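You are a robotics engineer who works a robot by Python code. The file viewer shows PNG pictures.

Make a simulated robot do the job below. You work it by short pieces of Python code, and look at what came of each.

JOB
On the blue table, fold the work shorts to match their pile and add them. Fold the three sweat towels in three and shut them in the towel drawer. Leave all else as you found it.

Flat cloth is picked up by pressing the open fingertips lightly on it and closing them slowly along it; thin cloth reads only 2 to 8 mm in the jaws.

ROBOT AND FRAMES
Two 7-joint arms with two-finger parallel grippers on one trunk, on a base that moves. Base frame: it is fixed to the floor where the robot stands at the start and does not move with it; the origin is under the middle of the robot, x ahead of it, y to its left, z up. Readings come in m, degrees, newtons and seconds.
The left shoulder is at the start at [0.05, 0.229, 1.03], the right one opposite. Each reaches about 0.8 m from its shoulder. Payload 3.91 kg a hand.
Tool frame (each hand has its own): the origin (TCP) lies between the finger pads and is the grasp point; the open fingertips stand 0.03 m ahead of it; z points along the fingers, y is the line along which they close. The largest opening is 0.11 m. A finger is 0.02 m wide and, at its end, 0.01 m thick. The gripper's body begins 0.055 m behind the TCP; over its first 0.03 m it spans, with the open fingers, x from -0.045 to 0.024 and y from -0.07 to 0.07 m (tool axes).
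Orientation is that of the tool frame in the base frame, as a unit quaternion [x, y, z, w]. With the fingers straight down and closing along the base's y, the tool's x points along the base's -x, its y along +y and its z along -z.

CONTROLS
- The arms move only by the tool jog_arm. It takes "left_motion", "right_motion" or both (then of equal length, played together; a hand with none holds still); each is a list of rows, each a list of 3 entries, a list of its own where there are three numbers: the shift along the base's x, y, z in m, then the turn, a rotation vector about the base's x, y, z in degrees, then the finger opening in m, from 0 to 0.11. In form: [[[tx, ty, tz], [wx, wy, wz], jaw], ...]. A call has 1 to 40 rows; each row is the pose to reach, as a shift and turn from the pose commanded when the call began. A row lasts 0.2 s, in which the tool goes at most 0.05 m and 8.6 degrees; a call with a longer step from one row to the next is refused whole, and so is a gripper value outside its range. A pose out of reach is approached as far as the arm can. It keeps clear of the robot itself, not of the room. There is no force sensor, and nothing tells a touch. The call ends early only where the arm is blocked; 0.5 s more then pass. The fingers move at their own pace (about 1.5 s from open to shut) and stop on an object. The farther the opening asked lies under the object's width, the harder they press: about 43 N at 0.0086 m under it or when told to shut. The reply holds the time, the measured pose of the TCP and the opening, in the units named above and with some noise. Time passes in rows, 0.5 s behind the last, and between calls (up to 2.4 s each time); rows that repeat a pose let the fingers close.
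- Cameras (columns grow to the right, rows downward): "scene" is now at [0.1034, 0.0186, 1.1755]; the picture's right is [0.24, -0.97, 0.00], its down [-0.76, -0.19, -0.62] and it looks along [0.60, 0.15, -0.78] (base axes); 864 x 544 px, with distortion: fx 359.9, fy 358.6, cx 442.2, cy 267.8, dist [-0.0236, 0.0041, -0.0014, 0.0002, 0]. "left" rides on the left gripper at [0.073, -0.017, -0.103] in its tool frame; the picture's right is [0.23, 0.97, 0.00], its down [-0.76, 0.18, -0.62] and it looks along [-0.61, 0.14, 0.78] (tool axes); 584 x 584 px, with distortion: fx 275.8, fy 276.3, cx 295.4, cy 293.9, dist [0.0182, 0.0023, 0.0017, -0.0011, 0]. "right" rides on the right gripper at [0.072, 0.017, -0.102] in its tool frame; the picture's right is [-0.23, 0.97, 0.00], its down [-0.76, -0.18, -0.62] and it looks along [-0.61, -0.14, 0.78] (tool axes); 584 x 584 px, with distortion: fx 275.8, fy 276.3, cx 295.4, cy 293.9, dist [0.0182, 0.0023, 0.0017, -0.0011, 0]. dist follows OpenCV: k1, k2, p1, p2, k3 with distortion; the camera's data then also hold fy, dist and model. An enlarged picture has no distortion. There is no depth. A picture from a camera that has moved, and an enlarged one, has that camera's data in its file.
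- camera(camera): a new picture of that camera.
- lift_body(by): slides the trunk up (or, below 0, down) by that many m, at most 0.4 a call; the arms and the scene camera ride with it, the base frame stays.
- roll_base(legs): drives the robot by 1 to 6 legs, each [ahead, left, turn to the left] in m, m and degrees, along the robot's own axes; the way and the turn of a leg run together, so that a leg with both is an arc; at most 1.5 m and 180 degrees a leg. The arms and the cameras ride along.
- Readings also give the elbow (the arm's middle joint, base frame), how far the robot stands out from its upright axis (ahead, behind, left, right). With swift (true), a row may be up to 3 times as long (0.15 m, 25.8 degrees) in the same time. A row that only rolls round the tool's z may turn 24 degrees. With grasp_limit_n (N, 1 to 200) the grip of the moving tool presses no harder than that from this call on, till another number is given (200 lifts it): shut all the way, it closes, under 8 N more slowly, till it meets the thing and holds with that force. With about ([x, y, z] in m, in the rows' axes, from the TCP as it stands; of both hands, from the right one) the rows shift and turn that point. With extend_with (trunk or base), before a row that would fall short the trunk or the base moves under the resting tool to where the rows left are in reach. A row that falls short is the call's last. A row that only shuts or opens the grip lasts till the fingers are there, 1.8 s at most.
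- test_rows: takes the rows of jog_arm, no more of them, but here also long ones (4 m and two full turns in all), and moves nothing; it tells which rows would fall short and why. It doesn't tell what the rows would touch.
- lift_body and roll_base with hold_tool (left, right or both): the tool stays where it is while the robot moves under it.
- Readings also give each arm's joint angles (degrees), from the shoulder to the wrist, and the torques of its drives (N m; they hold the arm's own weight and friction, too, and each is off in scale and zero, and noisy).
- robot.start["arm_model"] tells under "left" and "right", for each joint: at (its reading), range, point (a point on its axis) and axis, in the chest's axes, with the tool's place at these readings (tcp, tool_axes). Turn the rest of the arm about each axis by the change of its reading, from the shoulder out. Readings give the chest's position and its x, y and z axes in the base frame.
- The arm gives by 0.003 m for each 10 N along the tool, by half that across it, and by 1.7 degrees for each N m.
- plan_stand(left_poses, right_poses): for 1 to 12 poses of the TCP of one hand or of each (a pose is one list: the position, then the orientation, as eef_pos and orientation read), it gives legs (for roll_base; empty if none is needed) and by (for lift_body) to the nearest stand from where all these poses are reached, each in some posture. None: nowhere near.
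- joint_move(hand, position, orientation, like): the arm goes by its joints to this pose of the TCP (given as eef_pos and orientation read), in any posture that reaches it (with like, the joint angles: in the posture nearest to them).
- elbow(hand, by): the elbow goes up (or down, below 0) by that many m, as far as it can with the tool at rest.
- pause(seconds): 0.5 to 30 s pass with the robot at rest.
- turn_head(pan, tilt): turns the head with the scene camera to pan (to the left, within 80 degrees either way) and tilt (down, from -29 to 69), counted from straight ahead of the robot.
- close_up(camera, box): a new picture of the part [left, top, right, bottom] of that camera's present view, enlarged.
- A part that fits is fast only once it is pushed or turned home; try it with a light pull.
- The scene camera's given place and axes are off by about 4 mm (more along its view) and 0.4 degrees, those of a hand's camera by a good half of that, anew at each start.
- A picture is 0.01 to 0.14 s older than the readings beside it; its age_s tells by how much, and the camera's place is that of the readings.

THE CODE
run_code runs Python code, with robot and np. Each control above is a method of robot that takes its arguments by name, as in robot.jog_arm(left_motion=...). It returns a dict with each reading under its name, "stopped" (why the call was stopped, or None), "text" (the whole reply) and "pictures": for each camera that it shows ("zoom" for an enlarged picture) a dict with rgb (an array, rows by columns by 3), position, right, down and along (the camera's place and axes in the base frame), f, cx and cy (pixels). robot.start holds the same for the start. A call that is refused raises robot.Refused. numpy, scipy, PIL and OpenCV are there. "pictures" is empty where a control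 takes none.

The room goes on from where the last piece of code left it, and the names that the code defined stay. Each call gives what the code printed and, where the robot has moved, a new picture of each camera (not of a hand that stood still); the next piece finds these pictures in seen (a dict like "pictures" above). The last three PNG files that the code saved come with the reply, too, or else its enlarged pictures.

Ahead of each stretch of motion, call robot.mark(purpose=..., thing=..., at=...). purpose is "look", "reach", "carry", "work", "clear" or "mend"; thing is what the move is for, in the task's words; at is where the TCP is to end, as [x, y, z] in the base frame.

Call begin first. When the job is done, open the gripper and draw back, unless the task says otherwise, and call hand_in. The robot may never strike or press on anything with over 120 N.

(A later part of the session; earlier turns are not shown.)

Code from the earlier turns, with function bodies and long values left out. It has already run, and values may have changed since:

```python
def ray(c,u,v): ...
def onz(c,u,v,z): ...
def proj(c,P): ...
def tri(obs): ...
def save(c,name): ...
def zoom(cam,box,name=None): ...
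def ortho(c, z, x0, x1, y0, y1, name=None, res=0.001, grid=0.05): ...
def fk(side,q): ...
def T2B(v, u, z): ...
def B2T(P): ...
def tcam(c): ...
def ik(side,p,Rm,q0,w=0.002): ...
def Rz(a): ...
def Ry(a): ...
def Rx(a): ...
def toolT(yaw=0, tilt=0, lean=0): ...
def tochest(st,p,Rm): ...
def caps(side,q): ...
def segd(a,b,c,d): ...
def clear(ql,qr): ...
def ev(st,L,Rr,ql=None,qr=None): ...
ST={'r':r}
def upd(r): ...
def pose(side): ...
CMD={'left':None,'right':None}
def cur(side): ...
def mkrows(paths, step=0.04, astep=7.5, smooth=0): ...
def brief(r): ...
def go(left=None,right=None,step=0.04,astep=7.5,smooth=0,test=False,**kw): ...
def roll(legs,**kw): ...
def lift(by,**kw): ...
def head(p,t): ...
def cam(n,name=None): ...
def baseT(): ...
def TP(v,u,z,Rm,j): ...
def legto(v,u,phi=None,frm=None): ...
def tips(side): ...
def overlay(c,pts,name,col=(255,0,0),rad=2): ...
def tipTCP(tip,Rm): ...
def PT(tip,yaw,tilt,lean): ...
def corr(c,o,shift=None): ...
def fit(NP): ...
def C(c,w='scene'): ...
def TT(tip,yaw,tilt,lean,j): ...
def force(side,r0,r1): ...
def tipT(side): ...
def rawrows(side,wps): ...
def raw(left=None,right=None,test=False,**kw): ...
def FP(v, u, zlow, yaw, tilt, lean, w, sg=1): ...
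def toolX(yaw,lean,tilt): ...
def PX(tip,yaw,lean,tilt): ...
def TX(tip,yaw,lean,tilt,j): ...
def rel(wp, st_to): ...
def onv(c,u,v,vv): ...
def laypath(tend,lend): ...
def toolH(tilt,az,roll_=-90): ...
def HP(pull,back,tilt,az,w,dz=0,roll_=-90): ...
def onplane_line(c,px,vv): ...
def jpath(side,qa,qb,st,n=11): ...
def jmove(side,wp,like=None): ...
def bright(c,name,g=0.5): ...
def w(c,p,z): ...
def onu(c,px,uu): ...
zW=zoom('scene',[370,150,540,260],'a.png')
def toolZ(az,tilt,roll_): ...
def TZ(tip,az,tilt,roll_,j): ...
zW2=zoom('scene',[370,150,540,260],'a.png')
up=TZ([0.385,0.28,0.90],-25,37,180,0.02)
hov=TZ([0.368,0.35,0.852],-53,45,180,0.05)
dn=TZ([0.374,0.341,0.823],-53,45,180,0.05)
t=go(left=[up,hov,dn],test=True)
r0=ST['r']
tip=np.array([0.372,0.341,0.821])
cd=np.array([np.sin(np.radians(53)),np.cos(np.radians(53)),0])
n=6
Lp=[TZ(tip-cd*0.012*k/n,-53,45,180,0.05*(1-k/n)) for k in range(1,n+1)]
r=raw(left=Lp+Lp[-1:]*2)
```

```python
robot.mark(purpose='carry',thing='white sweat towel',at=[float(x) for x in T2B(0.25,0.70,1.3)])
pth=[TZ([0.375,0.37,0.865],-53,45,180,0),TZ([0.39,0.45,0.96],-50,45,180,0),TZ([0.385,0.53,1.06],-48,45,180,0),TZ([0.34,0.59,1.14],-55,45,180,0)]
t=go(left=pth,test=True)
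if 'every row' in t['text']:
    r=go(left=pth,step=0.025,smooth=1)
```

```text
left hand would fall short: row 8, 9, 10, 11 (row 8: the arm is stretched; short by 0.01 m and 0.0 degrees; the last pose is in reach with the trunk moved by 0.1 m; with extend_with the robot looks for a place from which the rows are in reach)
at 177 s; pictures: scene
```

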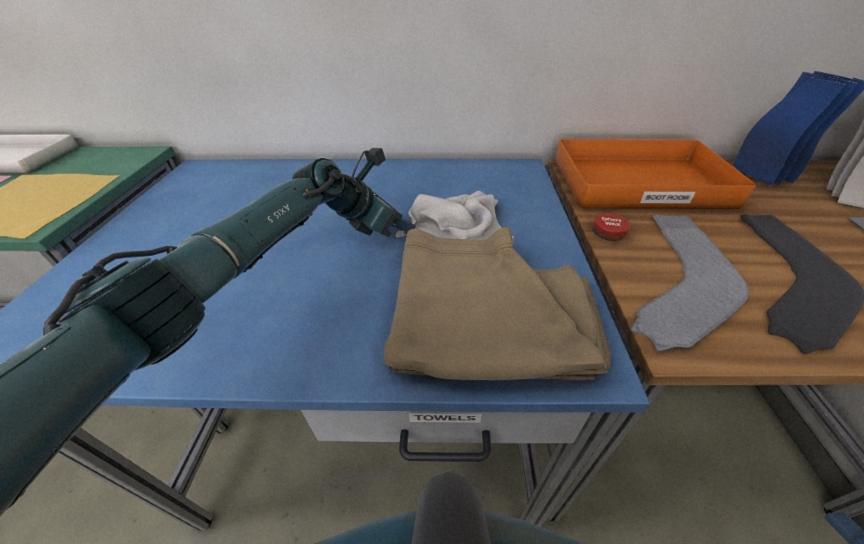

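```python
pth=[TZ([0.375,0.37,0.865],-51,45,180,0),TZ([0.385,0.45,0.96],-42,46,180,0),TZ([0.38,0.53,1.06],-36,48,180,0),TZ([0.345,0.58,1.13],-40,48,180,0)]
t=go(left=pth,test=True)
if 'every row' in t['text']:
    r=go(left=pth,step=0.025,smooth=1)
```

```text
every row is in reach
t 180.5 stopped None base [0.1525, 0.1787, -13.8] chest z 1.1007 out [0.71, 0.3, 0.48, 0.6]
  left T [0.328 0.595 1.151] w 0.0036 q [97.0, 36.6, -56.2, 40.8, -87.2, 79.8, -36.0] tq [16.26, -0.56, 3.68, 2.19, 0.37, -0.59, 0.0]
  right T [-0.167 -0.175  0.745] w 0.0798 q [-0.3, 91.9, -97.7, 115.3, -85.5, -78.6, -113.8] tq [-0.12, 10.91, 0.64, 0.81, -0.37, -0.88, 0.0]
at 181 s; pictures: scene, left
```

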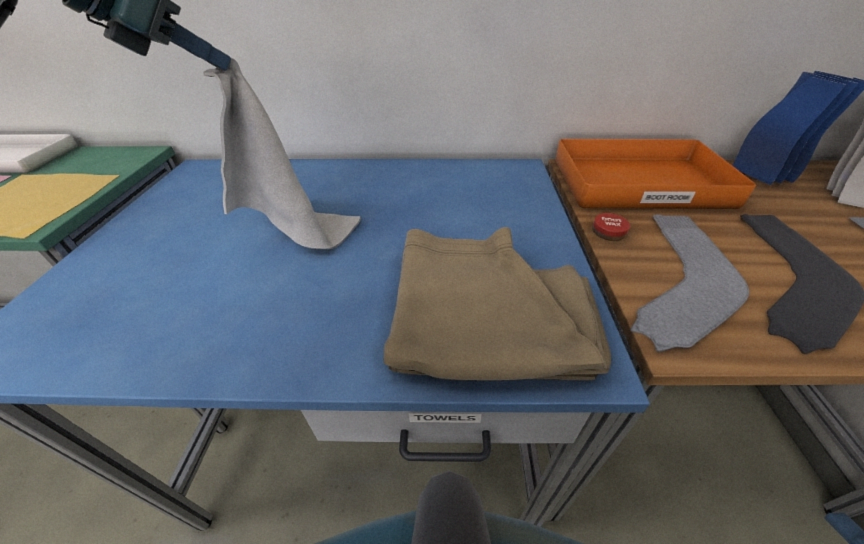

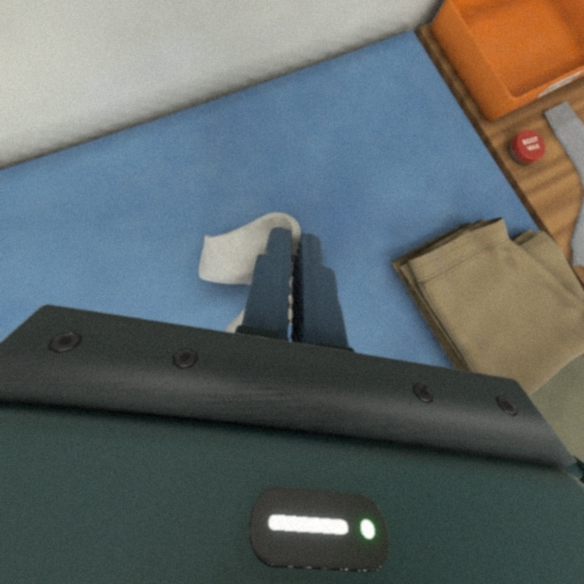

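```python
zt=zoom('scene',[150,40,400,270],'a.png')
r=lift(0.14)
b=baseT();h=r['chest position'][2];st=(b[0],b[1],b[2],h)
goal=TZ([0.08,0.0,1.02],70,60,180,0.08)
qg,e,a=ik('right',*tochest(st,B2T(goal[0]),Rz(14)@goal[1]),[70,60,-70,110,-70,60,-45]);print(qg,e)
jpath('right',r['right_joint angles'],qg,st)
```

```text
t 185.6 stopped None base [0.1525, 0.1787, -13.7] chest z 1.2414 out [0.71, 0.3, 0.48, 0.6]
  left T [0.328 0.595 1.289] w 0.0036 q [96.4, 36.5, -55.1, 41.1, -88.2, 80.0, -35.8] tq [16.36, -0.72, 4.02, 2.26, 0.48, -0.64, -0.02]
  right T [-0.167 -0.175  0.885] w 0.0798 q [0.0, 91.7, -97.9, 115.2, -85.4, -78.6, -113.8] tq [-0.22, 11.06, 0.4, 1.2, -0.4, -0.87, 0.0]
[ 54.459  83.981 -72.54  106.263 -35.237  44.844 -82.785] 2.345444435341626e-05
0.0 tip [-0.138 -0.176  0.874] wrist [-0.344 -0.178  0.95 ] elbow [-0.305 -0.279  1.231]
0.1 tip [-0.104 -0.173  0.849] wrist [-0.303 -0.178  0.943] elbow [-0.303 -0.278  1.226]
0.2 tip [-0.071 -0.167  0.83 ] wrist [-0.26  -0.178  0.942] elbow [-0.3   -0.278  1.222]
0.3 tip [-0.039 -0.158  0.82 ] wrist [-0.218 -0.178  0.946] elbow [-0.296 -0.278  1.219]
0.4 tip [-0.008 -0.143  0.819] wrist [-0.176 -0.178  0.957] elbow [-0.291 -0.278  1.216]
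0.5 tip [ 0.02  -0.125  0.828] wrist [-0.136 -0.178  0.973] elbow [-0.286 -0.277  1.214]
0.6 tip [ 0.045 -0.102  0.847] wrist [-0.098 -0.178  0.995] elbow [-0.281 -0.277  1.213]
0.7 tip [ 0.065 -0.076  0.876] wrist [-0.063 -0.178  1.022] elbow [-0.275 -0.276  1.212]
0.8 tip [ 0.079 -0.049  0.916] wrist [-0.033 -0.178  1.054] elbow [-0.269 -0.276  1.213]
0.9 tip [ 0.084 -0.023  0.965] wrist [-0.006 -0.179  1.09 ] elbow [-0.263 -0.275  1.214]
1.0 tip [0.08 0.   1.02] wrist [ 0.015 -0.179  1.13 ] elbow [-0.257 -0.274  1.216]
at 186 s; pictures: scene, right, left, a.png
```

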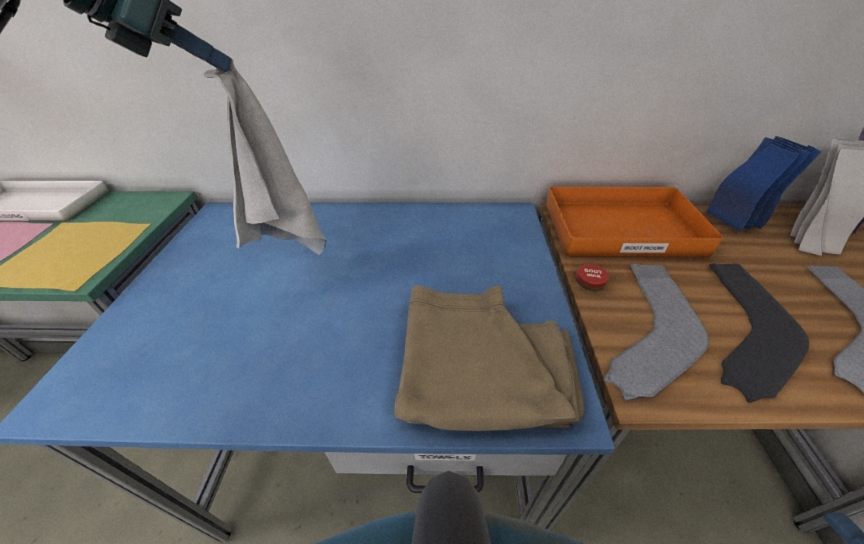

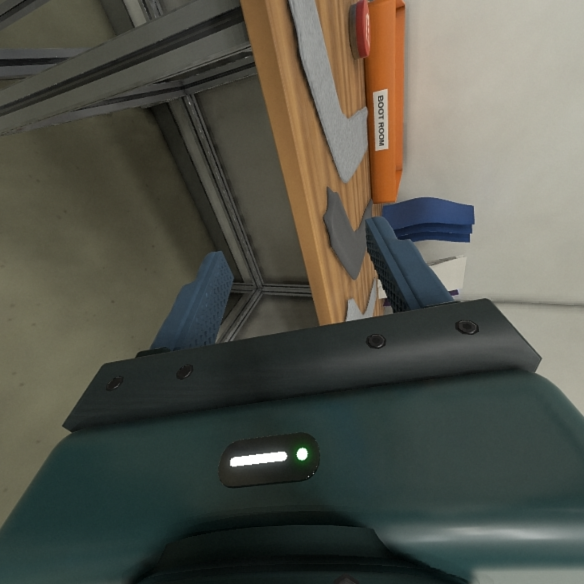

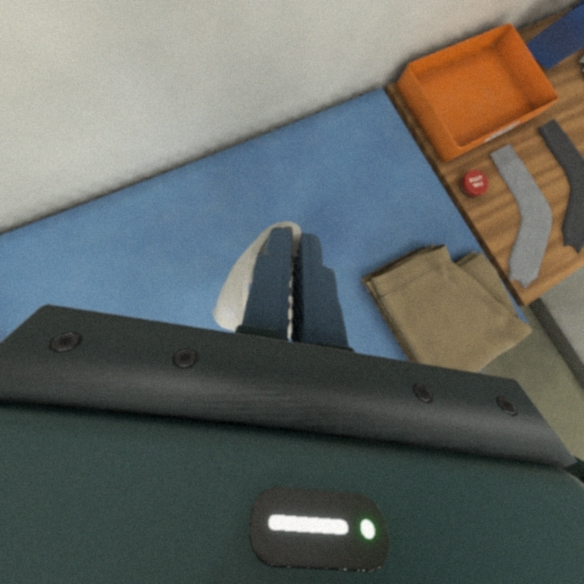

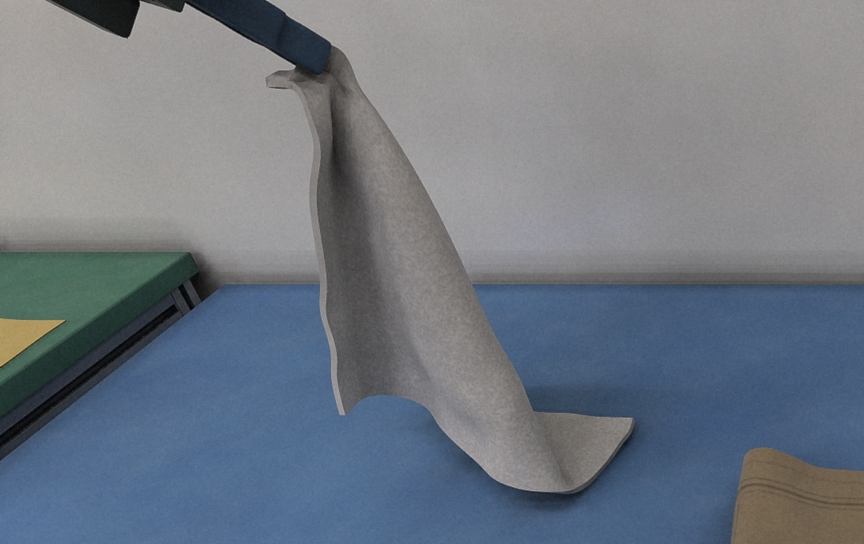

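```python
WS=(-0.32,0.70,0)
Lh=rel(TZ([0.21,0.77,1.275],-70,45,180,0),WS)
p,Rm=pose('right');Rh=(p+T2B(0.08,0.02,0.12)-T2B(0,0,0),Rm,0.08)
t=go(left=[Lh],right=[Rh],test=True)
if 'every row' in t['text']:
    robot.mark(purpose='carry',thing='white sweat towel',at=[float(x) for x in T2B(0.21,0.77,1.29)])
    r=go(left=[Lh],right=[Rh],step=0.035)
    head(0,36)
    r=roll([legto(*WS)]);print(baseT())
    b=baseT();st=(b[0],b[1],b[2],r['chest position'][2])
    goal=TZ([0.12,0.52,1.02],65,75,180,0.08)
    qg,e,a=ik('right',*tochest(st,B2T(goal[0]),Rz(14)@goal[1]),[60,60,-70,100,-30,50,-80]);print(qg,e)
    jpath('right',r['right_joint angles'],qg,st)
```

```text
every row is in reach
t 190.4 stopped None base [0.1525, 0.1787, -13.7] chest z 1.2414 out [0.56, 0.3, 0.47, 0.58]
  left T [0.167 0.353 1.297] w 0.0034 q [90.3, 35.6, -53.9, 88.5, -78.9, 82.8, -13.6] tq [13.53, 1.04, 6.03, 0.27, 0.32, -0.7, -0.03]
  right T [-0.086 -0.156  1.005] w 0.0798 q [6.4, 114.3, -85.3, 137.6, -75.1, -62.4, -116.3] tq [1.46, 9.42, 1.88, 0.58, -0.43, -0.91, 0.05]
t 195.7 stopped None base [0.2969, 0.5934, -14.5] chest z 1.2415 out [0.56, 0.3, 0.47, 0.58]
  left T [0.207 0.785 1.297] w 0.0034 q [90.2, 35.6, -53.9, 88.5, -78.8, 82.8, -13.7] tq [14.19, 0.22, 5.73, 0.05, 0.23, -0.78, 0.02]
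  right T [-0.052  0.279  1.005] w 0.0798 q [6.4, 114.3, -85.3, 137.6, -75.1, -62.5, -116.4] tq [1.12, 9.91, 1.87, 0.76, -0.36, -0.89, 0.01]
[-0.315  0.698 -0.5  ]
[  40.384   76.547  -66.47   113.482  -17.287   26.609 -101.135] 2.0864502363366972e-05
0.0 tip [-0.024  0.277  0.995] wrist [-0.23   0.278  1.071] elbow [-0.28   0.178  1.35 ]
0.1 tip [-0.01   0.281  0.966] wrist [-0.209  0.278  1.06 ] elbow [-0.283  0.171  1.331]
0.2 tip [0.005 0.291 0.941] wrist [-0.186  0.28   1.05 ] elbow [-0.283  0.166  1.311]
0.3 tip [0.021 0.307 0.921] wrist [-0.161  0.282  1.043] elbow [-0.281  0.162  1.291]
0.4 tip [0.038 0.328 0.909] wrist [-0.134  0.286  1.038] elbow [-0.276  0.159  1.271]
0.5 tip [0.055 0.355 0.904] wrist [-0.107  0.291  1.037] elbow [-0.269  0.158  1.253]
0.6 tip [0.072 0.386 0.907] wrist [-0.079  0.296  1.039] elbow [-0.26   0.158  1.235]
0.7 tip [0.089 0.42  0.921] wrist [-0.051  0.303  1.044] elbow [-0.249  0.159  1.218]
0.8 tip [0.103 0.455 0.944] wrist [-0.023  0.31   1.052] elbow [-0.236  0.162  1.203]
0.9 tip [0.114 0.489 0.978] wrist [0.004 0.319 1.063] elbow [-0.222  0.166  1.19 ]
1.0 tip [0.12 0.52 1.02] wrist [0.03  0.327 1.077] elbow [-0.206  0.171  1.178]
at 196 s; pictures: scene, right, left
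```

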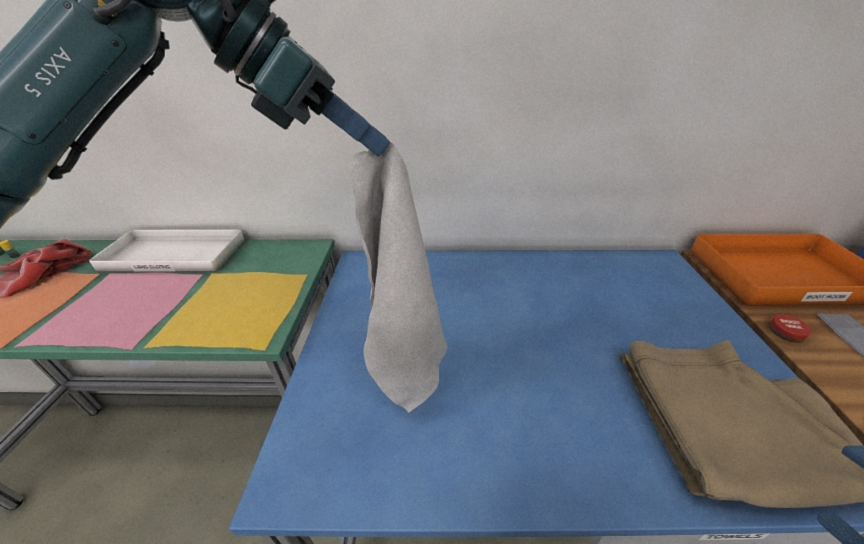

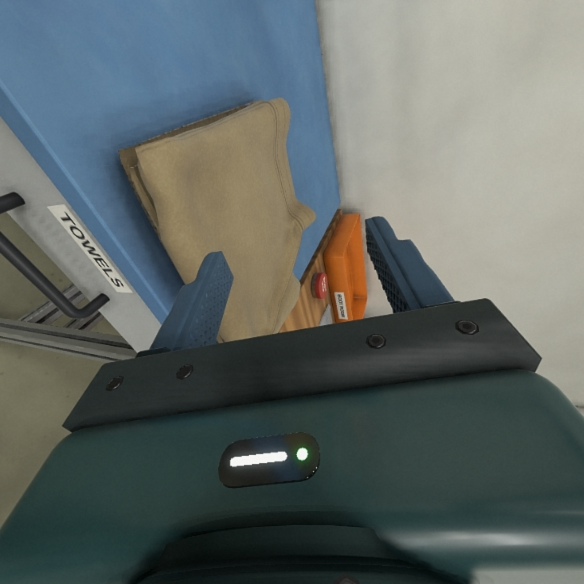

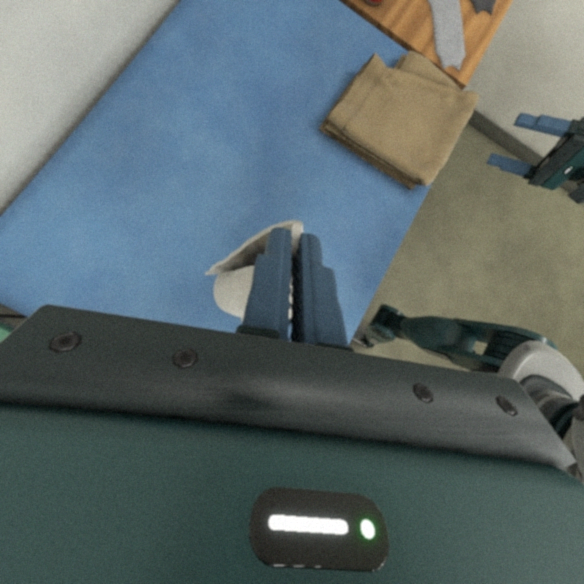

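```python
goal=TZ([0.15,0.56,1.085],70,80,180,0.08)
qg,e,a=ik('right',*tochest(st,B2T(goal[0]),Rz(14)@goal[1]),[50,70,-70,105,-20,35,-95]);print(qg,e)
jpath('right',ST['r']['right_joint angles'],qg,st)
robot.mark(purpose='reach',thing='white sweat towel',at=[float(x) for x in T2B(0.25,0.75,1.0)])
r=jmove('right',goal,like=qg)
zt=zoom('scene',[300,120,540,430],'a.png')
```

```text
[ 54.074  69.745 -69.816 110.674 -21.124  30.129 -90.014] 3.905013161254829e-06
0.0 tip [-0.024  0.277  0.995] wrist [-0.23   0.278  1.071] elbow [-0.28   0.178  1.35 ]
0.1 tip [-0.005  0.284  0.968] wrist [-0.205  0.279  1.058] elbow [-0.285  0.17   1.327]
0.2 tip [0.017 0.298 0.945] wrist [-0.178  0.282  1.048] elbow [-0.285  0.164  1.303]
0.3 tip [0.04  0.318 0.93 ] wrist [-0.147  0.286  1.041] elbow [-0.281  0.16   1.28 ]
0.4 tip [0.064 0.344 0.922] wrist [-0.115  0.292  1.039] elbow [-0.273  0.158  1.257]
0.5 tip [0.088 0.376 0.924] wrist [-0.082  0.299  1.041] elbow [-0.262  0.158  1.236]
0.6 tip [0.11  0.412 0.936] wrist [-0.049  0.308  1.048] elbow [-0.247  0.159  1.218]
0.7 tip [0.129 0.45  0.959] wrist [-0.015  0.318  1.06 ] elbow [-0.23   0.163  1.202]
0.8 tip [0.143 0.489 0.992] wrist [0.017 0.33  1.076] elbow [-0.21   0.168  1.189]
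0.9 tip [0.15  0.527 1.035] wrist [0.048 0.342 1.098] elbow [-0.188  0.175  1.179]
1.0 tip [0.15  0.56  1.085] wrist [0.076 0.356 1.123] elbow [-0.165  0.183  1.174]
t 198.6 stopped None base [0.2967, 0.5931, -14.4] chest z 1.2412 out [0.56, 0.3, 0.47, 0.58]
  left T [0.207 0.785 1.297] w 0.0034 q [90.3, 35.6, -53.9, 88.4, -78.8, 82.9, -13.7] tq [13.99, 0.42, 5.91, 0.08, 0.22, -0.83, -0.02]
  right T [0.14  0.532 1.09 ] w 0.0798 q [49.8, 69.3, -64.6, 110.6, -24.3, 31.1, -87.6] tq [8.29, 4.48, 6.66, 0.74, 0.51, -0.18, -0.07]
at 199 s; pictures: scene, right, a.png
```

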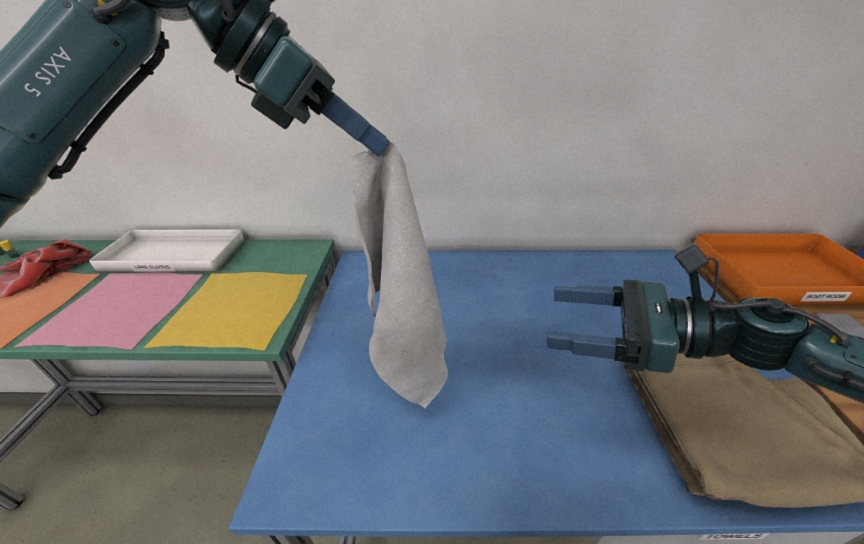

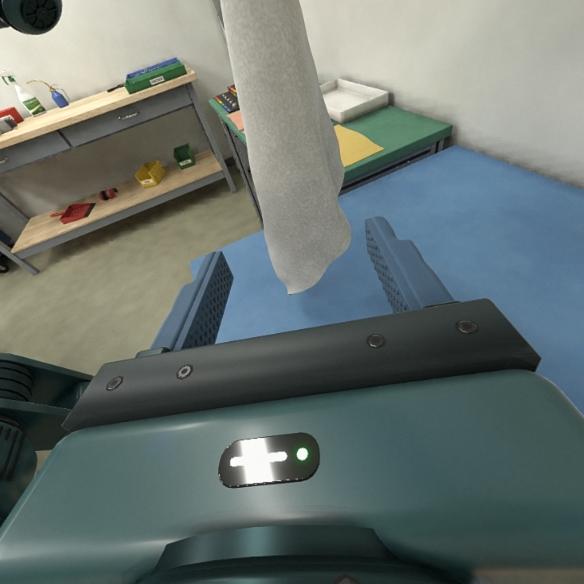

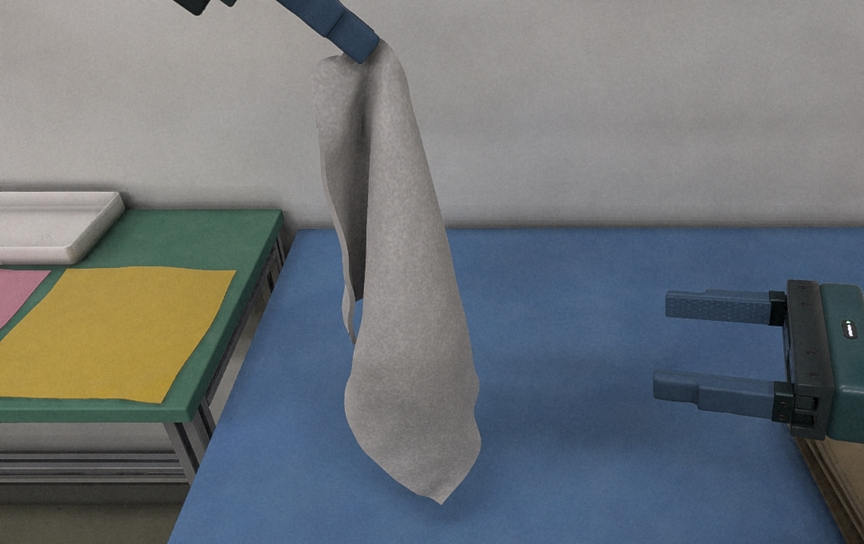

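```python
robot.mark(purpose='work',thing='white sweat towel',at=[float(x) for x in T2B(0.19,0.79,1.29)])
pth=[TZ([0.20,0.78,1.27],-115,35,180,0),TZ([0.18,0.79,1.265],-165,22,180,0)]
t=go(left=pth,test=True)
if 'every row' in t['text']:
    r=go(left=pth,step=0.03,astep=7)
    upd(robot.pause(seconds=1.5))
    zt=zoom('scene',[290,130,550,460],'a.png')
```

```text
every row is in reach
t 202.0 stopped None base [0.2967, 0.5932, -14.4] chest z 1.2405 out [0.63, 0.3, 0.33, 0.58]
  left T [0.19  0.793 1.293] w 0.0032 q [122.8, 8.4, -115.4, 43.7, -36.3, 115.2, -127.4] tq [15.01, 1.26, 3.54, -3.5, 0.33, 0.31, 0.04]
  right T [0.14  0.531 1.089] w 0.0798 q [49.7, 69.3, -64.6, 110.6, -24.3, 30.9, -87.6] tq [8.8, 5.01, 6.59, 1.32, 0.42, -0.13, 0.03]
at 204 s; pictures: scene, left, a.png
```

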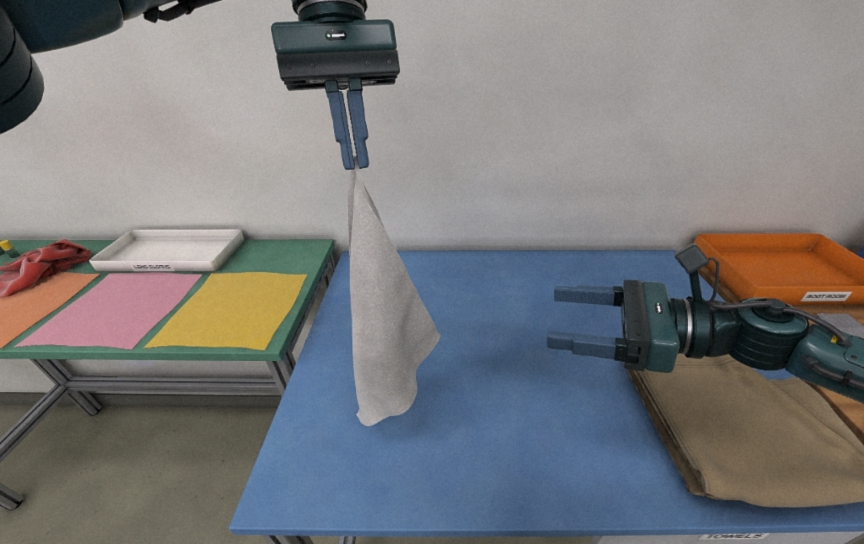

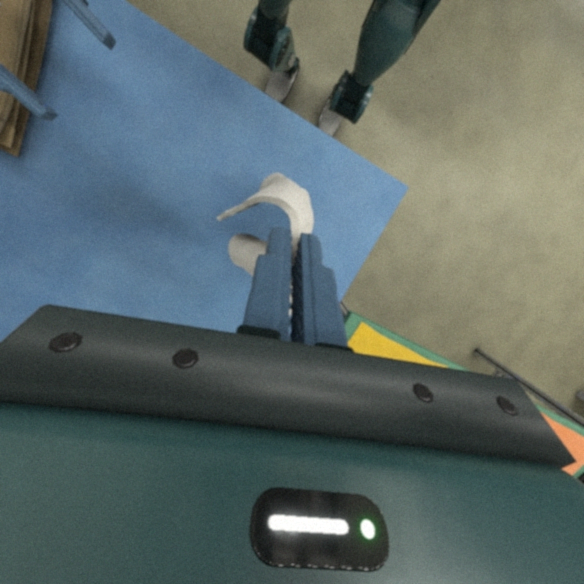

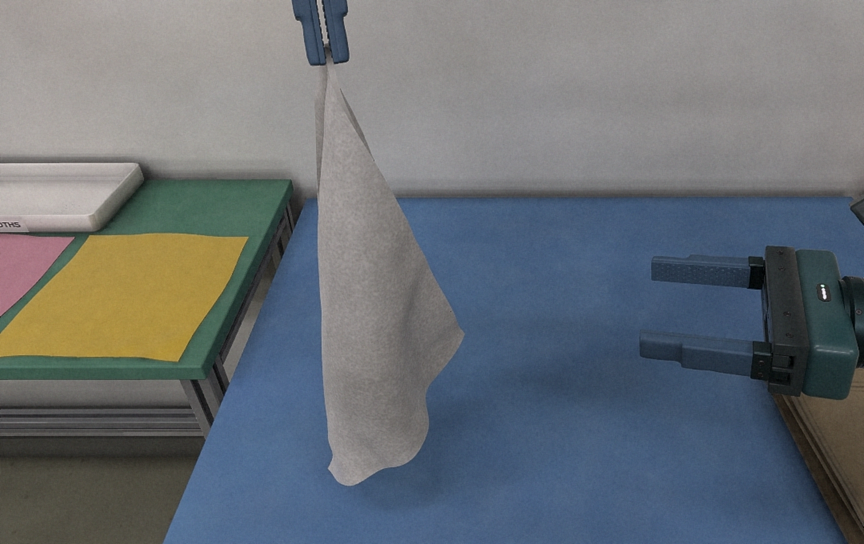

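```python
zt=zoom('scene',[330,250,490,440],'a.png');zl=zoom('left',[190,150,340,300],'b.png');zr_=zoom('right',[180,20,460,300],'c.png')
```

```text
at 207 s; pictures: a.png, b.png, c.png
```

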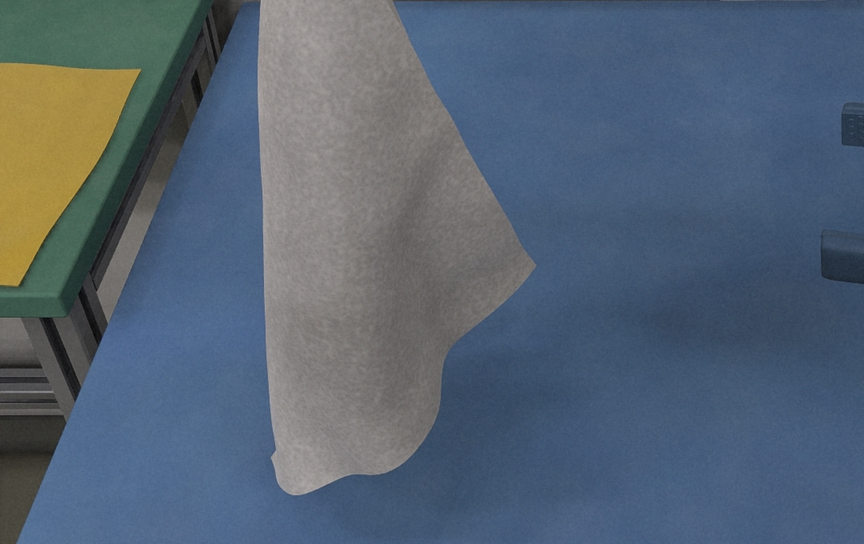

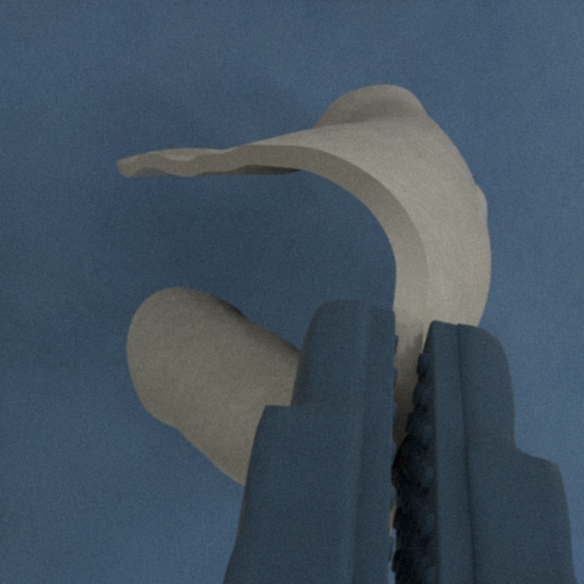

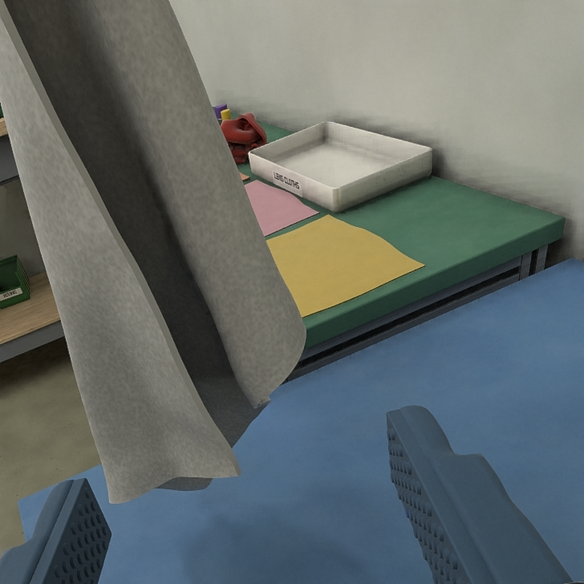

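```python
def T3(obs,nm=''):
    P,e=tri([(C(c,w_),*px) for c,w_,px in obs]);print(nm,B2T(P),np.round(e,4));return B2T(P)
Dn=T3([(zt,'scene',(535,265)),(zl,'left',(118,168)),(zr_,'right',(239,475))],'D')
T3([(zt,'scene',(535,265)),(zl,'left',(118,168))]);T3([(zt,'scene',(535,265)),(zr_,'right',(239,475))])
T3([(zt,'scene',(271,457)),(zr_,'right',(268,397))],'C?')
T3([(zt,'scene',(447,355)),(zr_,'right',(180,476))],'edge')
print(tipT('left'),np.linalg.norm(Dn-tipT('left')))
print(B2T(onz(C(zl,'left'),240,157,Dn[2]+0.05)),B2T(onz(C(zl,'left'),280,168,Dn[2]-0.02)))
```

```text
D [0.183 0.696 0.982] [0.007 0.004 0.006]
 [0.182 0.698 0.993] [0.004 0.004]
 [0.182 0.692 0.984] [0.006 0.006]
C? [0.213 0.858 0.875] [0.056 0.056]
edge [0.152 0.741 0.958] [0. 0.]
[0.18  0.79  1.265] 0.29859708352350867
[0.159 0.741 1.032] [0.153 0.751 0.962]
at 207 s; pictures: none, as the robot has not moved
```

```python
pre=TZ([0.183,0.655,0.998],95,90,180,0.06)
t=go(right=[pre,TZ([0.17,0.727,0.998],95,90,180,0.06)],test=True)
if 'every row' in t['text']:
    robot.mark(purpose='reach',thing='white sweat towel',at=[float(x) for x in T2B(0.172,0.70,0.998)])
    r=go(right=[pre],step=0.035)
    zt=zoom('scene',[330,250,530,440],'a.png');zl=zoom('left',[130,110,340,320],'b.png');zr_=zoom('right',[160,60,440,340],'c.png')
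```

```text
every row is in reach
t 210.6 stopped None base [0.2967, 0.5932, -14.5] chest z 1.2421 out [0.63, 0.3, 0.33, 0.46]
  left T [0.191 0.793 1.293] w 0.0032 q [122.7, 8.6, -115.3, 44.1, -36.4, 114.9, -127.1] tq [14.83, 1.09, 3.49, -3.38, 0.39, 0.24, -0.03]
  right T [0.185 0.626 0.999] w 0.0598 q [50.7, 34.1, -67.8, 67.0, -22.7, 66.6, -104.9] tq [13.07, 2.23, 5.43, 2.38, 0.71, 0.15, 0.03]
at 211 s; pictures: scene, right, a.png, b.png, c.png
```

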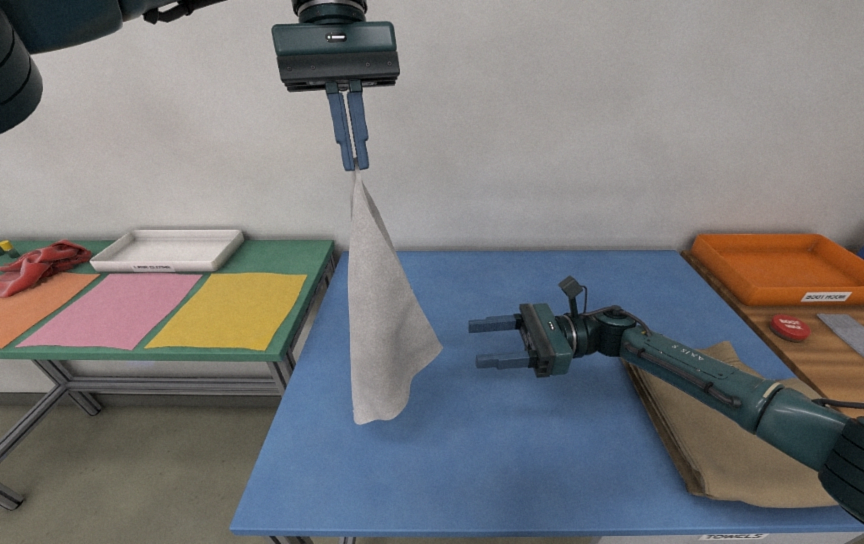

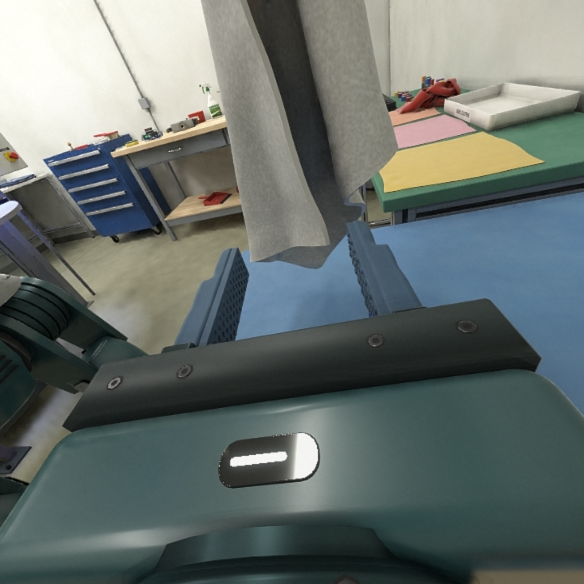

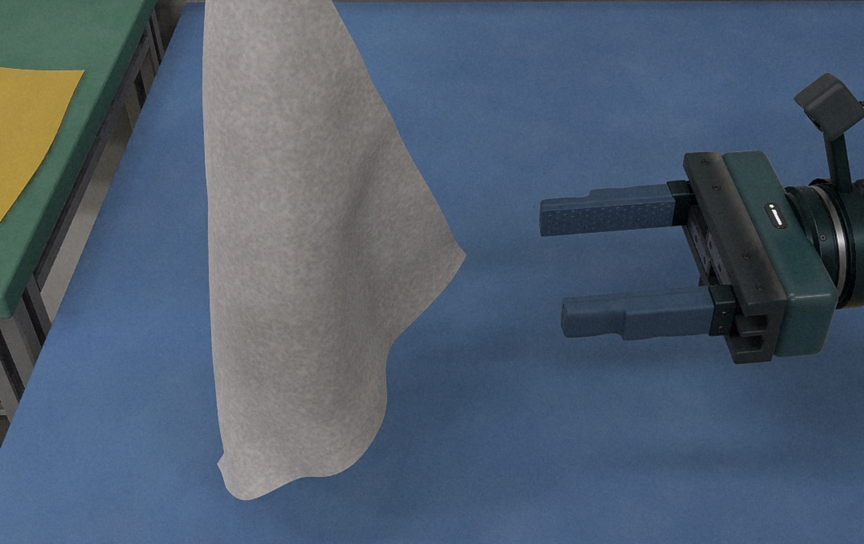

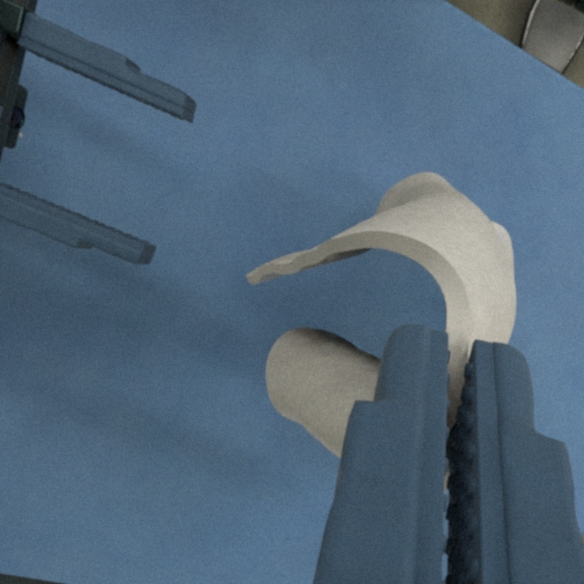

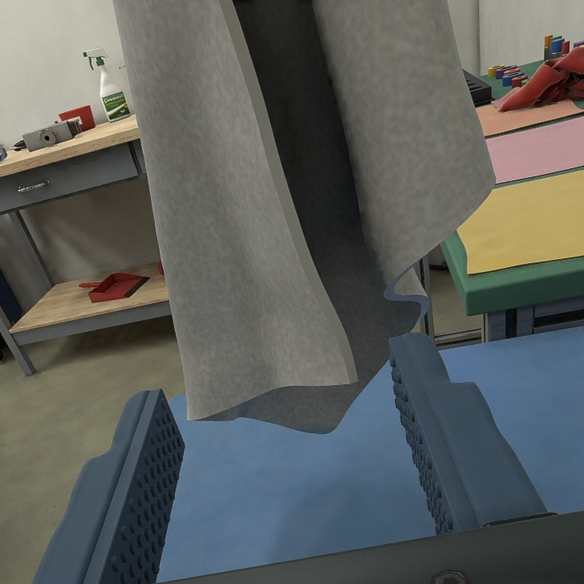

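```python
Dn=T3([(zt,'scene',(466,256)),(zl,'left',(247,278)),(zr_,'right',(354,382))],'D')
g=np.array([Dn[0]-0.010,0.696+0.036,0.999])
r=go(right=[TZ(g+[0.004,-0.03,0],100,92,180,0.06),TZ(g,102,93,180,0.055)],step=0.022)
r=raw(right=[TZ(g,102,93,180,0.0)])
zt=zoom('scene',[330,250,530,440],'a.png')
```

```text
D [0.203 0.703 0.975] [0.004 0.004 0.004]
t 213.6 stopped None base [0.2967, 0.5931, -14.5] chest z 1.242 out [0.63, 0.3, 0.33, 0.38]
  left T [0.191 0.793 1.293] w 0.0032 q [122.7, 8.6, -115.3, 44.1, -36.4, 114.9, -127.1] tq [14.88, 1.54, 3.45, -3.3, 0.32, 0.26, 0.0]
  right T [0.199 0.703 0.998] w 0.055 q [54.5, 18.3, -68.8, 51.2, -24.2, 73.2, -105.5] tq [13.72, 0.18, 4.85, 2.67, 0.87, 0.1, -0.02]
t 214.8 stopped None base [0.2967, 0.5931, -14.4] chest z 1.242 out [0.63, 0.3, 0.33, 0.38]
  left T [0.191 0.793 1.293] w 0.0032 q [122.7, 8.6, -115.3, 44.1, -36.4, 114.9, -127.1] tq [14.99, 1.25, 3.31, -3.15, 0.33, 0.26, 0.01]
  right T [0.199 0.703 0.998] w 0.0029 q [54.3, 18.2, -68.5, 51.1, -24.1, 73.4, -105.8] tq [14.24, -0.06, 4.83, 2.64, 0.88, 0.2, -0.03]
at 215 s; pictures: scene, right, a.png
```

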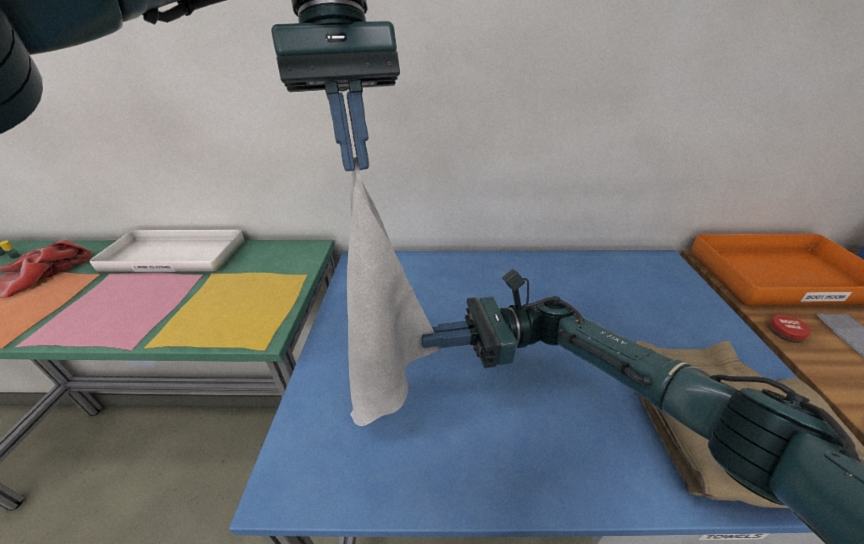

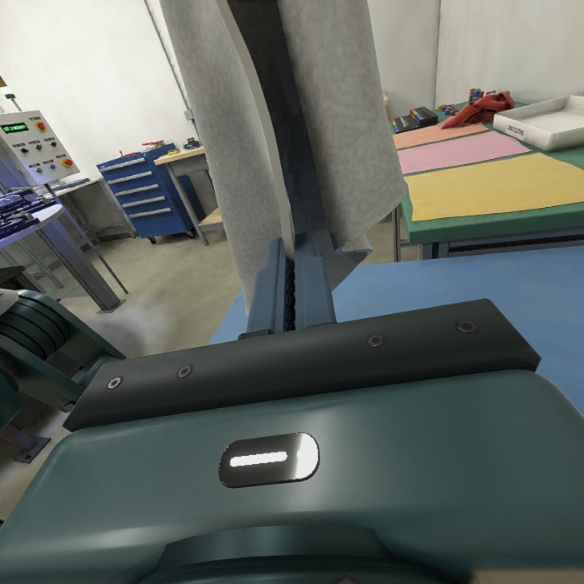

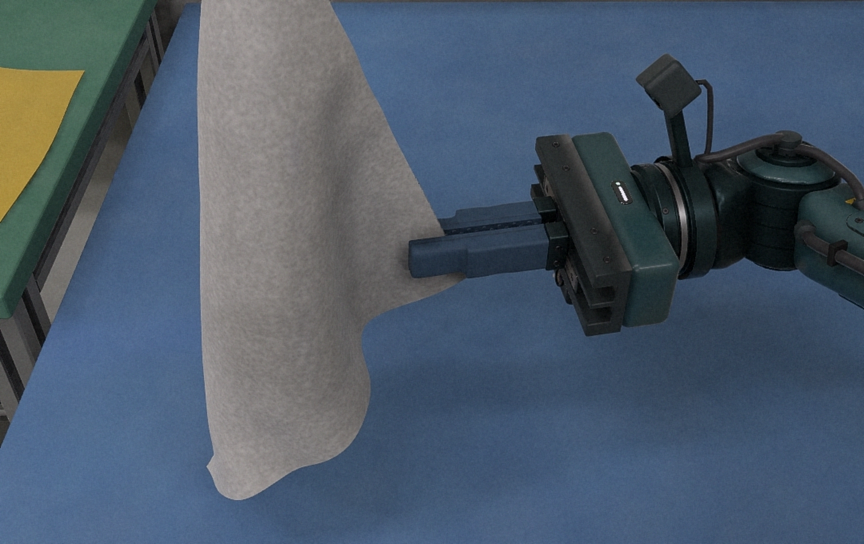

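```python
robot.mark(purpose='work',thing='white sweat towel',at=[float(x) for x in T2B(0.2,0.85,1.2)])
Lp=[TZ([0.19,0.815,1.245],-125,28,180,0),TZ([0.20,0.834,1.18],-90,38,180,0)]
Rp=[TZ([0.197,0.63,1.07],96,60,180,0),TZ([0.20,0.566,1.18],90,26,180,0)]
t=go(left=Lp,right=Rp,test=True)
if 'every row' in t['text']:
    r=go(left=Lp,right=Rp,step=0.03,astep=7,smooth=1)
    zt=zoom('scene',[250,170,640,470],'a.png')
```

```text
every row is in reach
t 218.1 stopped None base [0.2967, 0.5932, -14.4] chest z 1.2412 out [0.57, 0.3, 0.5, 0.48]
  left T [0.2   0.852 1.204] w 0.0032 q [125.4, 42.4, -123.7, 84.9, -30.0, 65.4, -64.8] tq [12.71, -1.92, 5.84, -2.98, 0.46, -0.24, 0.02]
  right T [0.2   0.553 1.207] w 0.0027 q [108.3, 39.5, -93.2, 81.7, -57.9, 82.8, -46.9] tq [13.25, -1.45, 6.44, -2.04, 0.28, -0.42, 0.02]
at 218 s; pictures: scene, right, left, a.png
```

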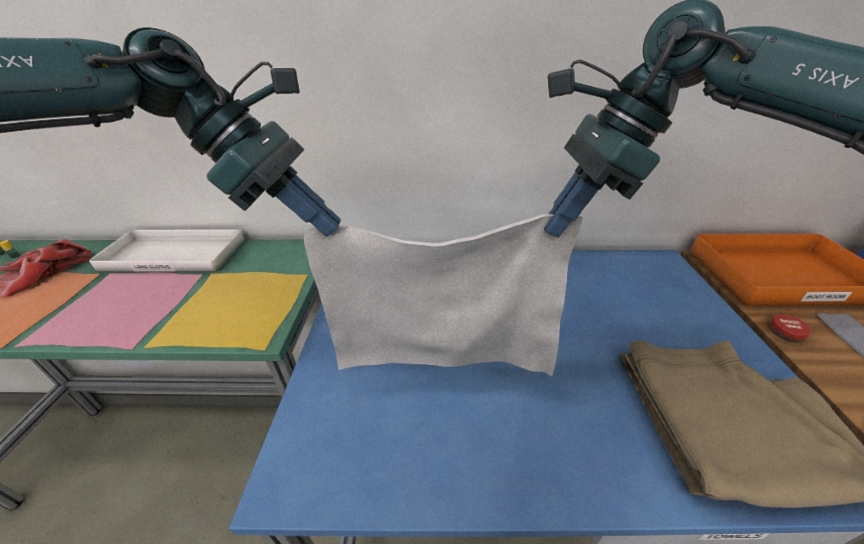

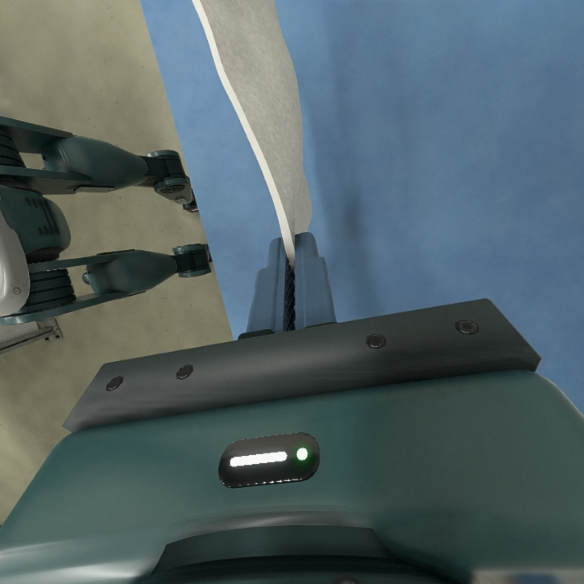

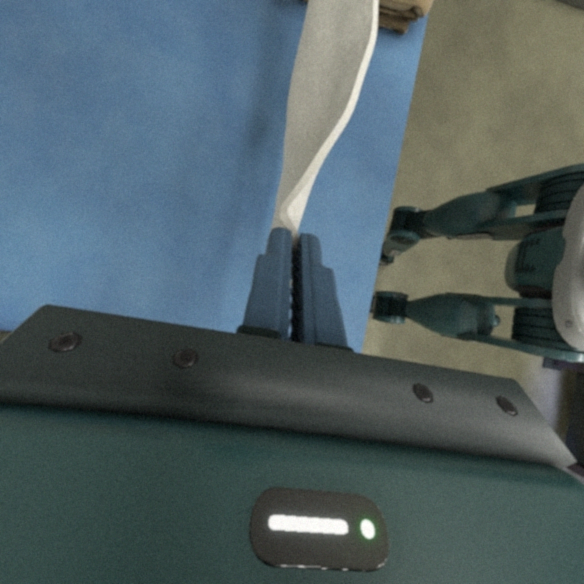

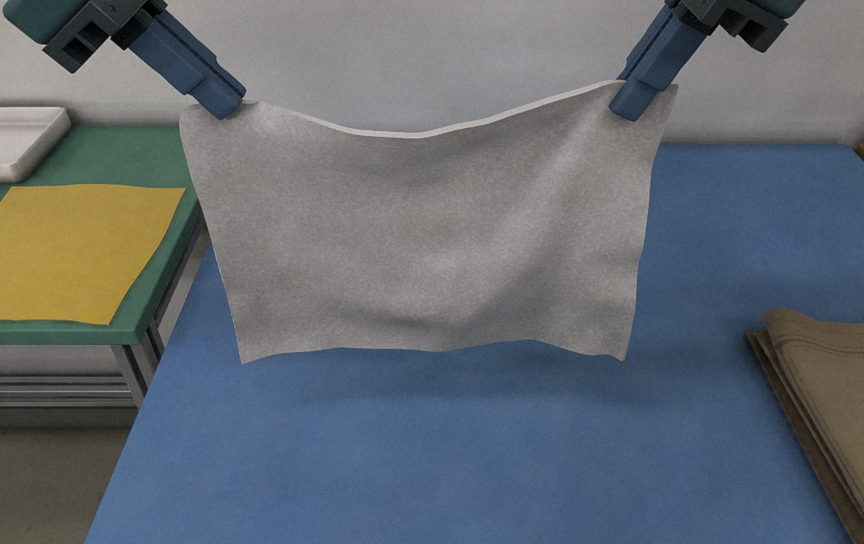

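```python
cs={k:onv(C(zt),*p,0.20) for k,p in dict(TL=(181,110),TR=(677,86),BL=(242,362),BR=(624,359),BM=(435,351)).items()}
print(cs);print('top',np.linalg.norm(cs['TL']-cs['TR']),'bottom',np.linalg.norm(cs['BL']-cs['BR']),'left',np.linalg.norm(cs['TL']-cs['BL']),'right',np.linalg.norm(cs['TR']-cs['BR']))
def HL(v,u,z,lean,tilt,j=0): return TX([v,u,z],90,-lean,tilt,j)
def HR(v,u,z,lean,tilt,j=0): return TX([v,u,z],-90,lean,tilt,j)
print(np.abs(HL(0.2,0.834,1.18,38,0)[1]-CMD['left'][1]).max(),np.abs(HR(0.2,0.566,1.18,26,0)[1]-CMD['right'][1]).max())
```

```text
{'TL': array([0.2  , 0.869, 1.178]), 'TR': array([0.2  , 0.53 , 1.195]), 'BL': array([0.2  , 0.874, 0.907]), 'BR': array([0.2  , 0.515, 0.907]), 'BM': array([0.2  , 0.693, 0.92 ])}
top 0.3391953075640531 bottom 0.35889397021342784 left 0.2718005405595082 right 0.28862950850185004
2.7755575615628914e-16 5.273559366969494e-16
at 218 s; pictures: none, as the robot has not moved
```

```python
def lay(vend,zt0,uL,uR,lL,lR,dL=0.0,tend=36,zend=0.836):
    # dL: how much nearer to the held edge the left tips grip than the right ones
    n=zt0-0.82
    pts=[(vend+n+0.005,zt0+0.035,22),(vend+n+0.02,zt0+0.008,25),(vend+n-0.018,zt0-0.012,25),(vend+n-0.058,zt0-0.046,27),(vend+0.10,0.93,32),(vend+0.035,0.865,tend),(vend,zend,tend)]
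    f=[0,0,0,0,0.2,0.6,1]
    return [HL(v-dL*k,uL,z+dL*(1-k),lL,t) for (v,z,t),k in zip(pts,f)],[HR(v,uR,z+0.003,lR,t) for (v,z,t) in pts]
Lp,Rp=lay(0.095,1.088,0.839,0.561,38,30,dL=0.011)
t=go(left=Lp,right=Rp,test=True,step=0.03)
if 'every row' in t['text']:
    robot.mark(purpose='work',thing='white sweat towel',at=[float(x) for x in Lp[-1][0]])
    r=go(left=Lp,right=Rp,step=[0.04,0.025]+[0.026]*4+[0.018])
    head(0,52)
    zt=zoom('scene',[260,170,630,420],'a.png')
    ortho(tcam(C(zt)),0.822,0.0,0.45,0.42,0.98,'b.png',res=0.0007)
```

```text
every row is in reach
t 226.0 stopped None base [0.2967, 0.5931, -14.4] chest z 1.2413 out [0.42, 0.3, 0.55, 0.55]
  left T [0.07  0.857 0.855] w 0.0032 q [81.4, 54.5, -138.3, 114.5, -44.2, -19.4, -114.6] tq [8.84, 1.76, 4.22, 1.57, -0.29, -0.3, 0.05]
  right T [0.08  0.547 0.86 ] w 0.0027 q [42.4, 59.6, -86.6, 117.1, -160.2, 28.6, -14.6] tq [7.63, 4.5, 5.07, 3.07, -0.31, -0.49, -0.03]
at 227 s; pictures: scene, right, left, a.png, b.png
```

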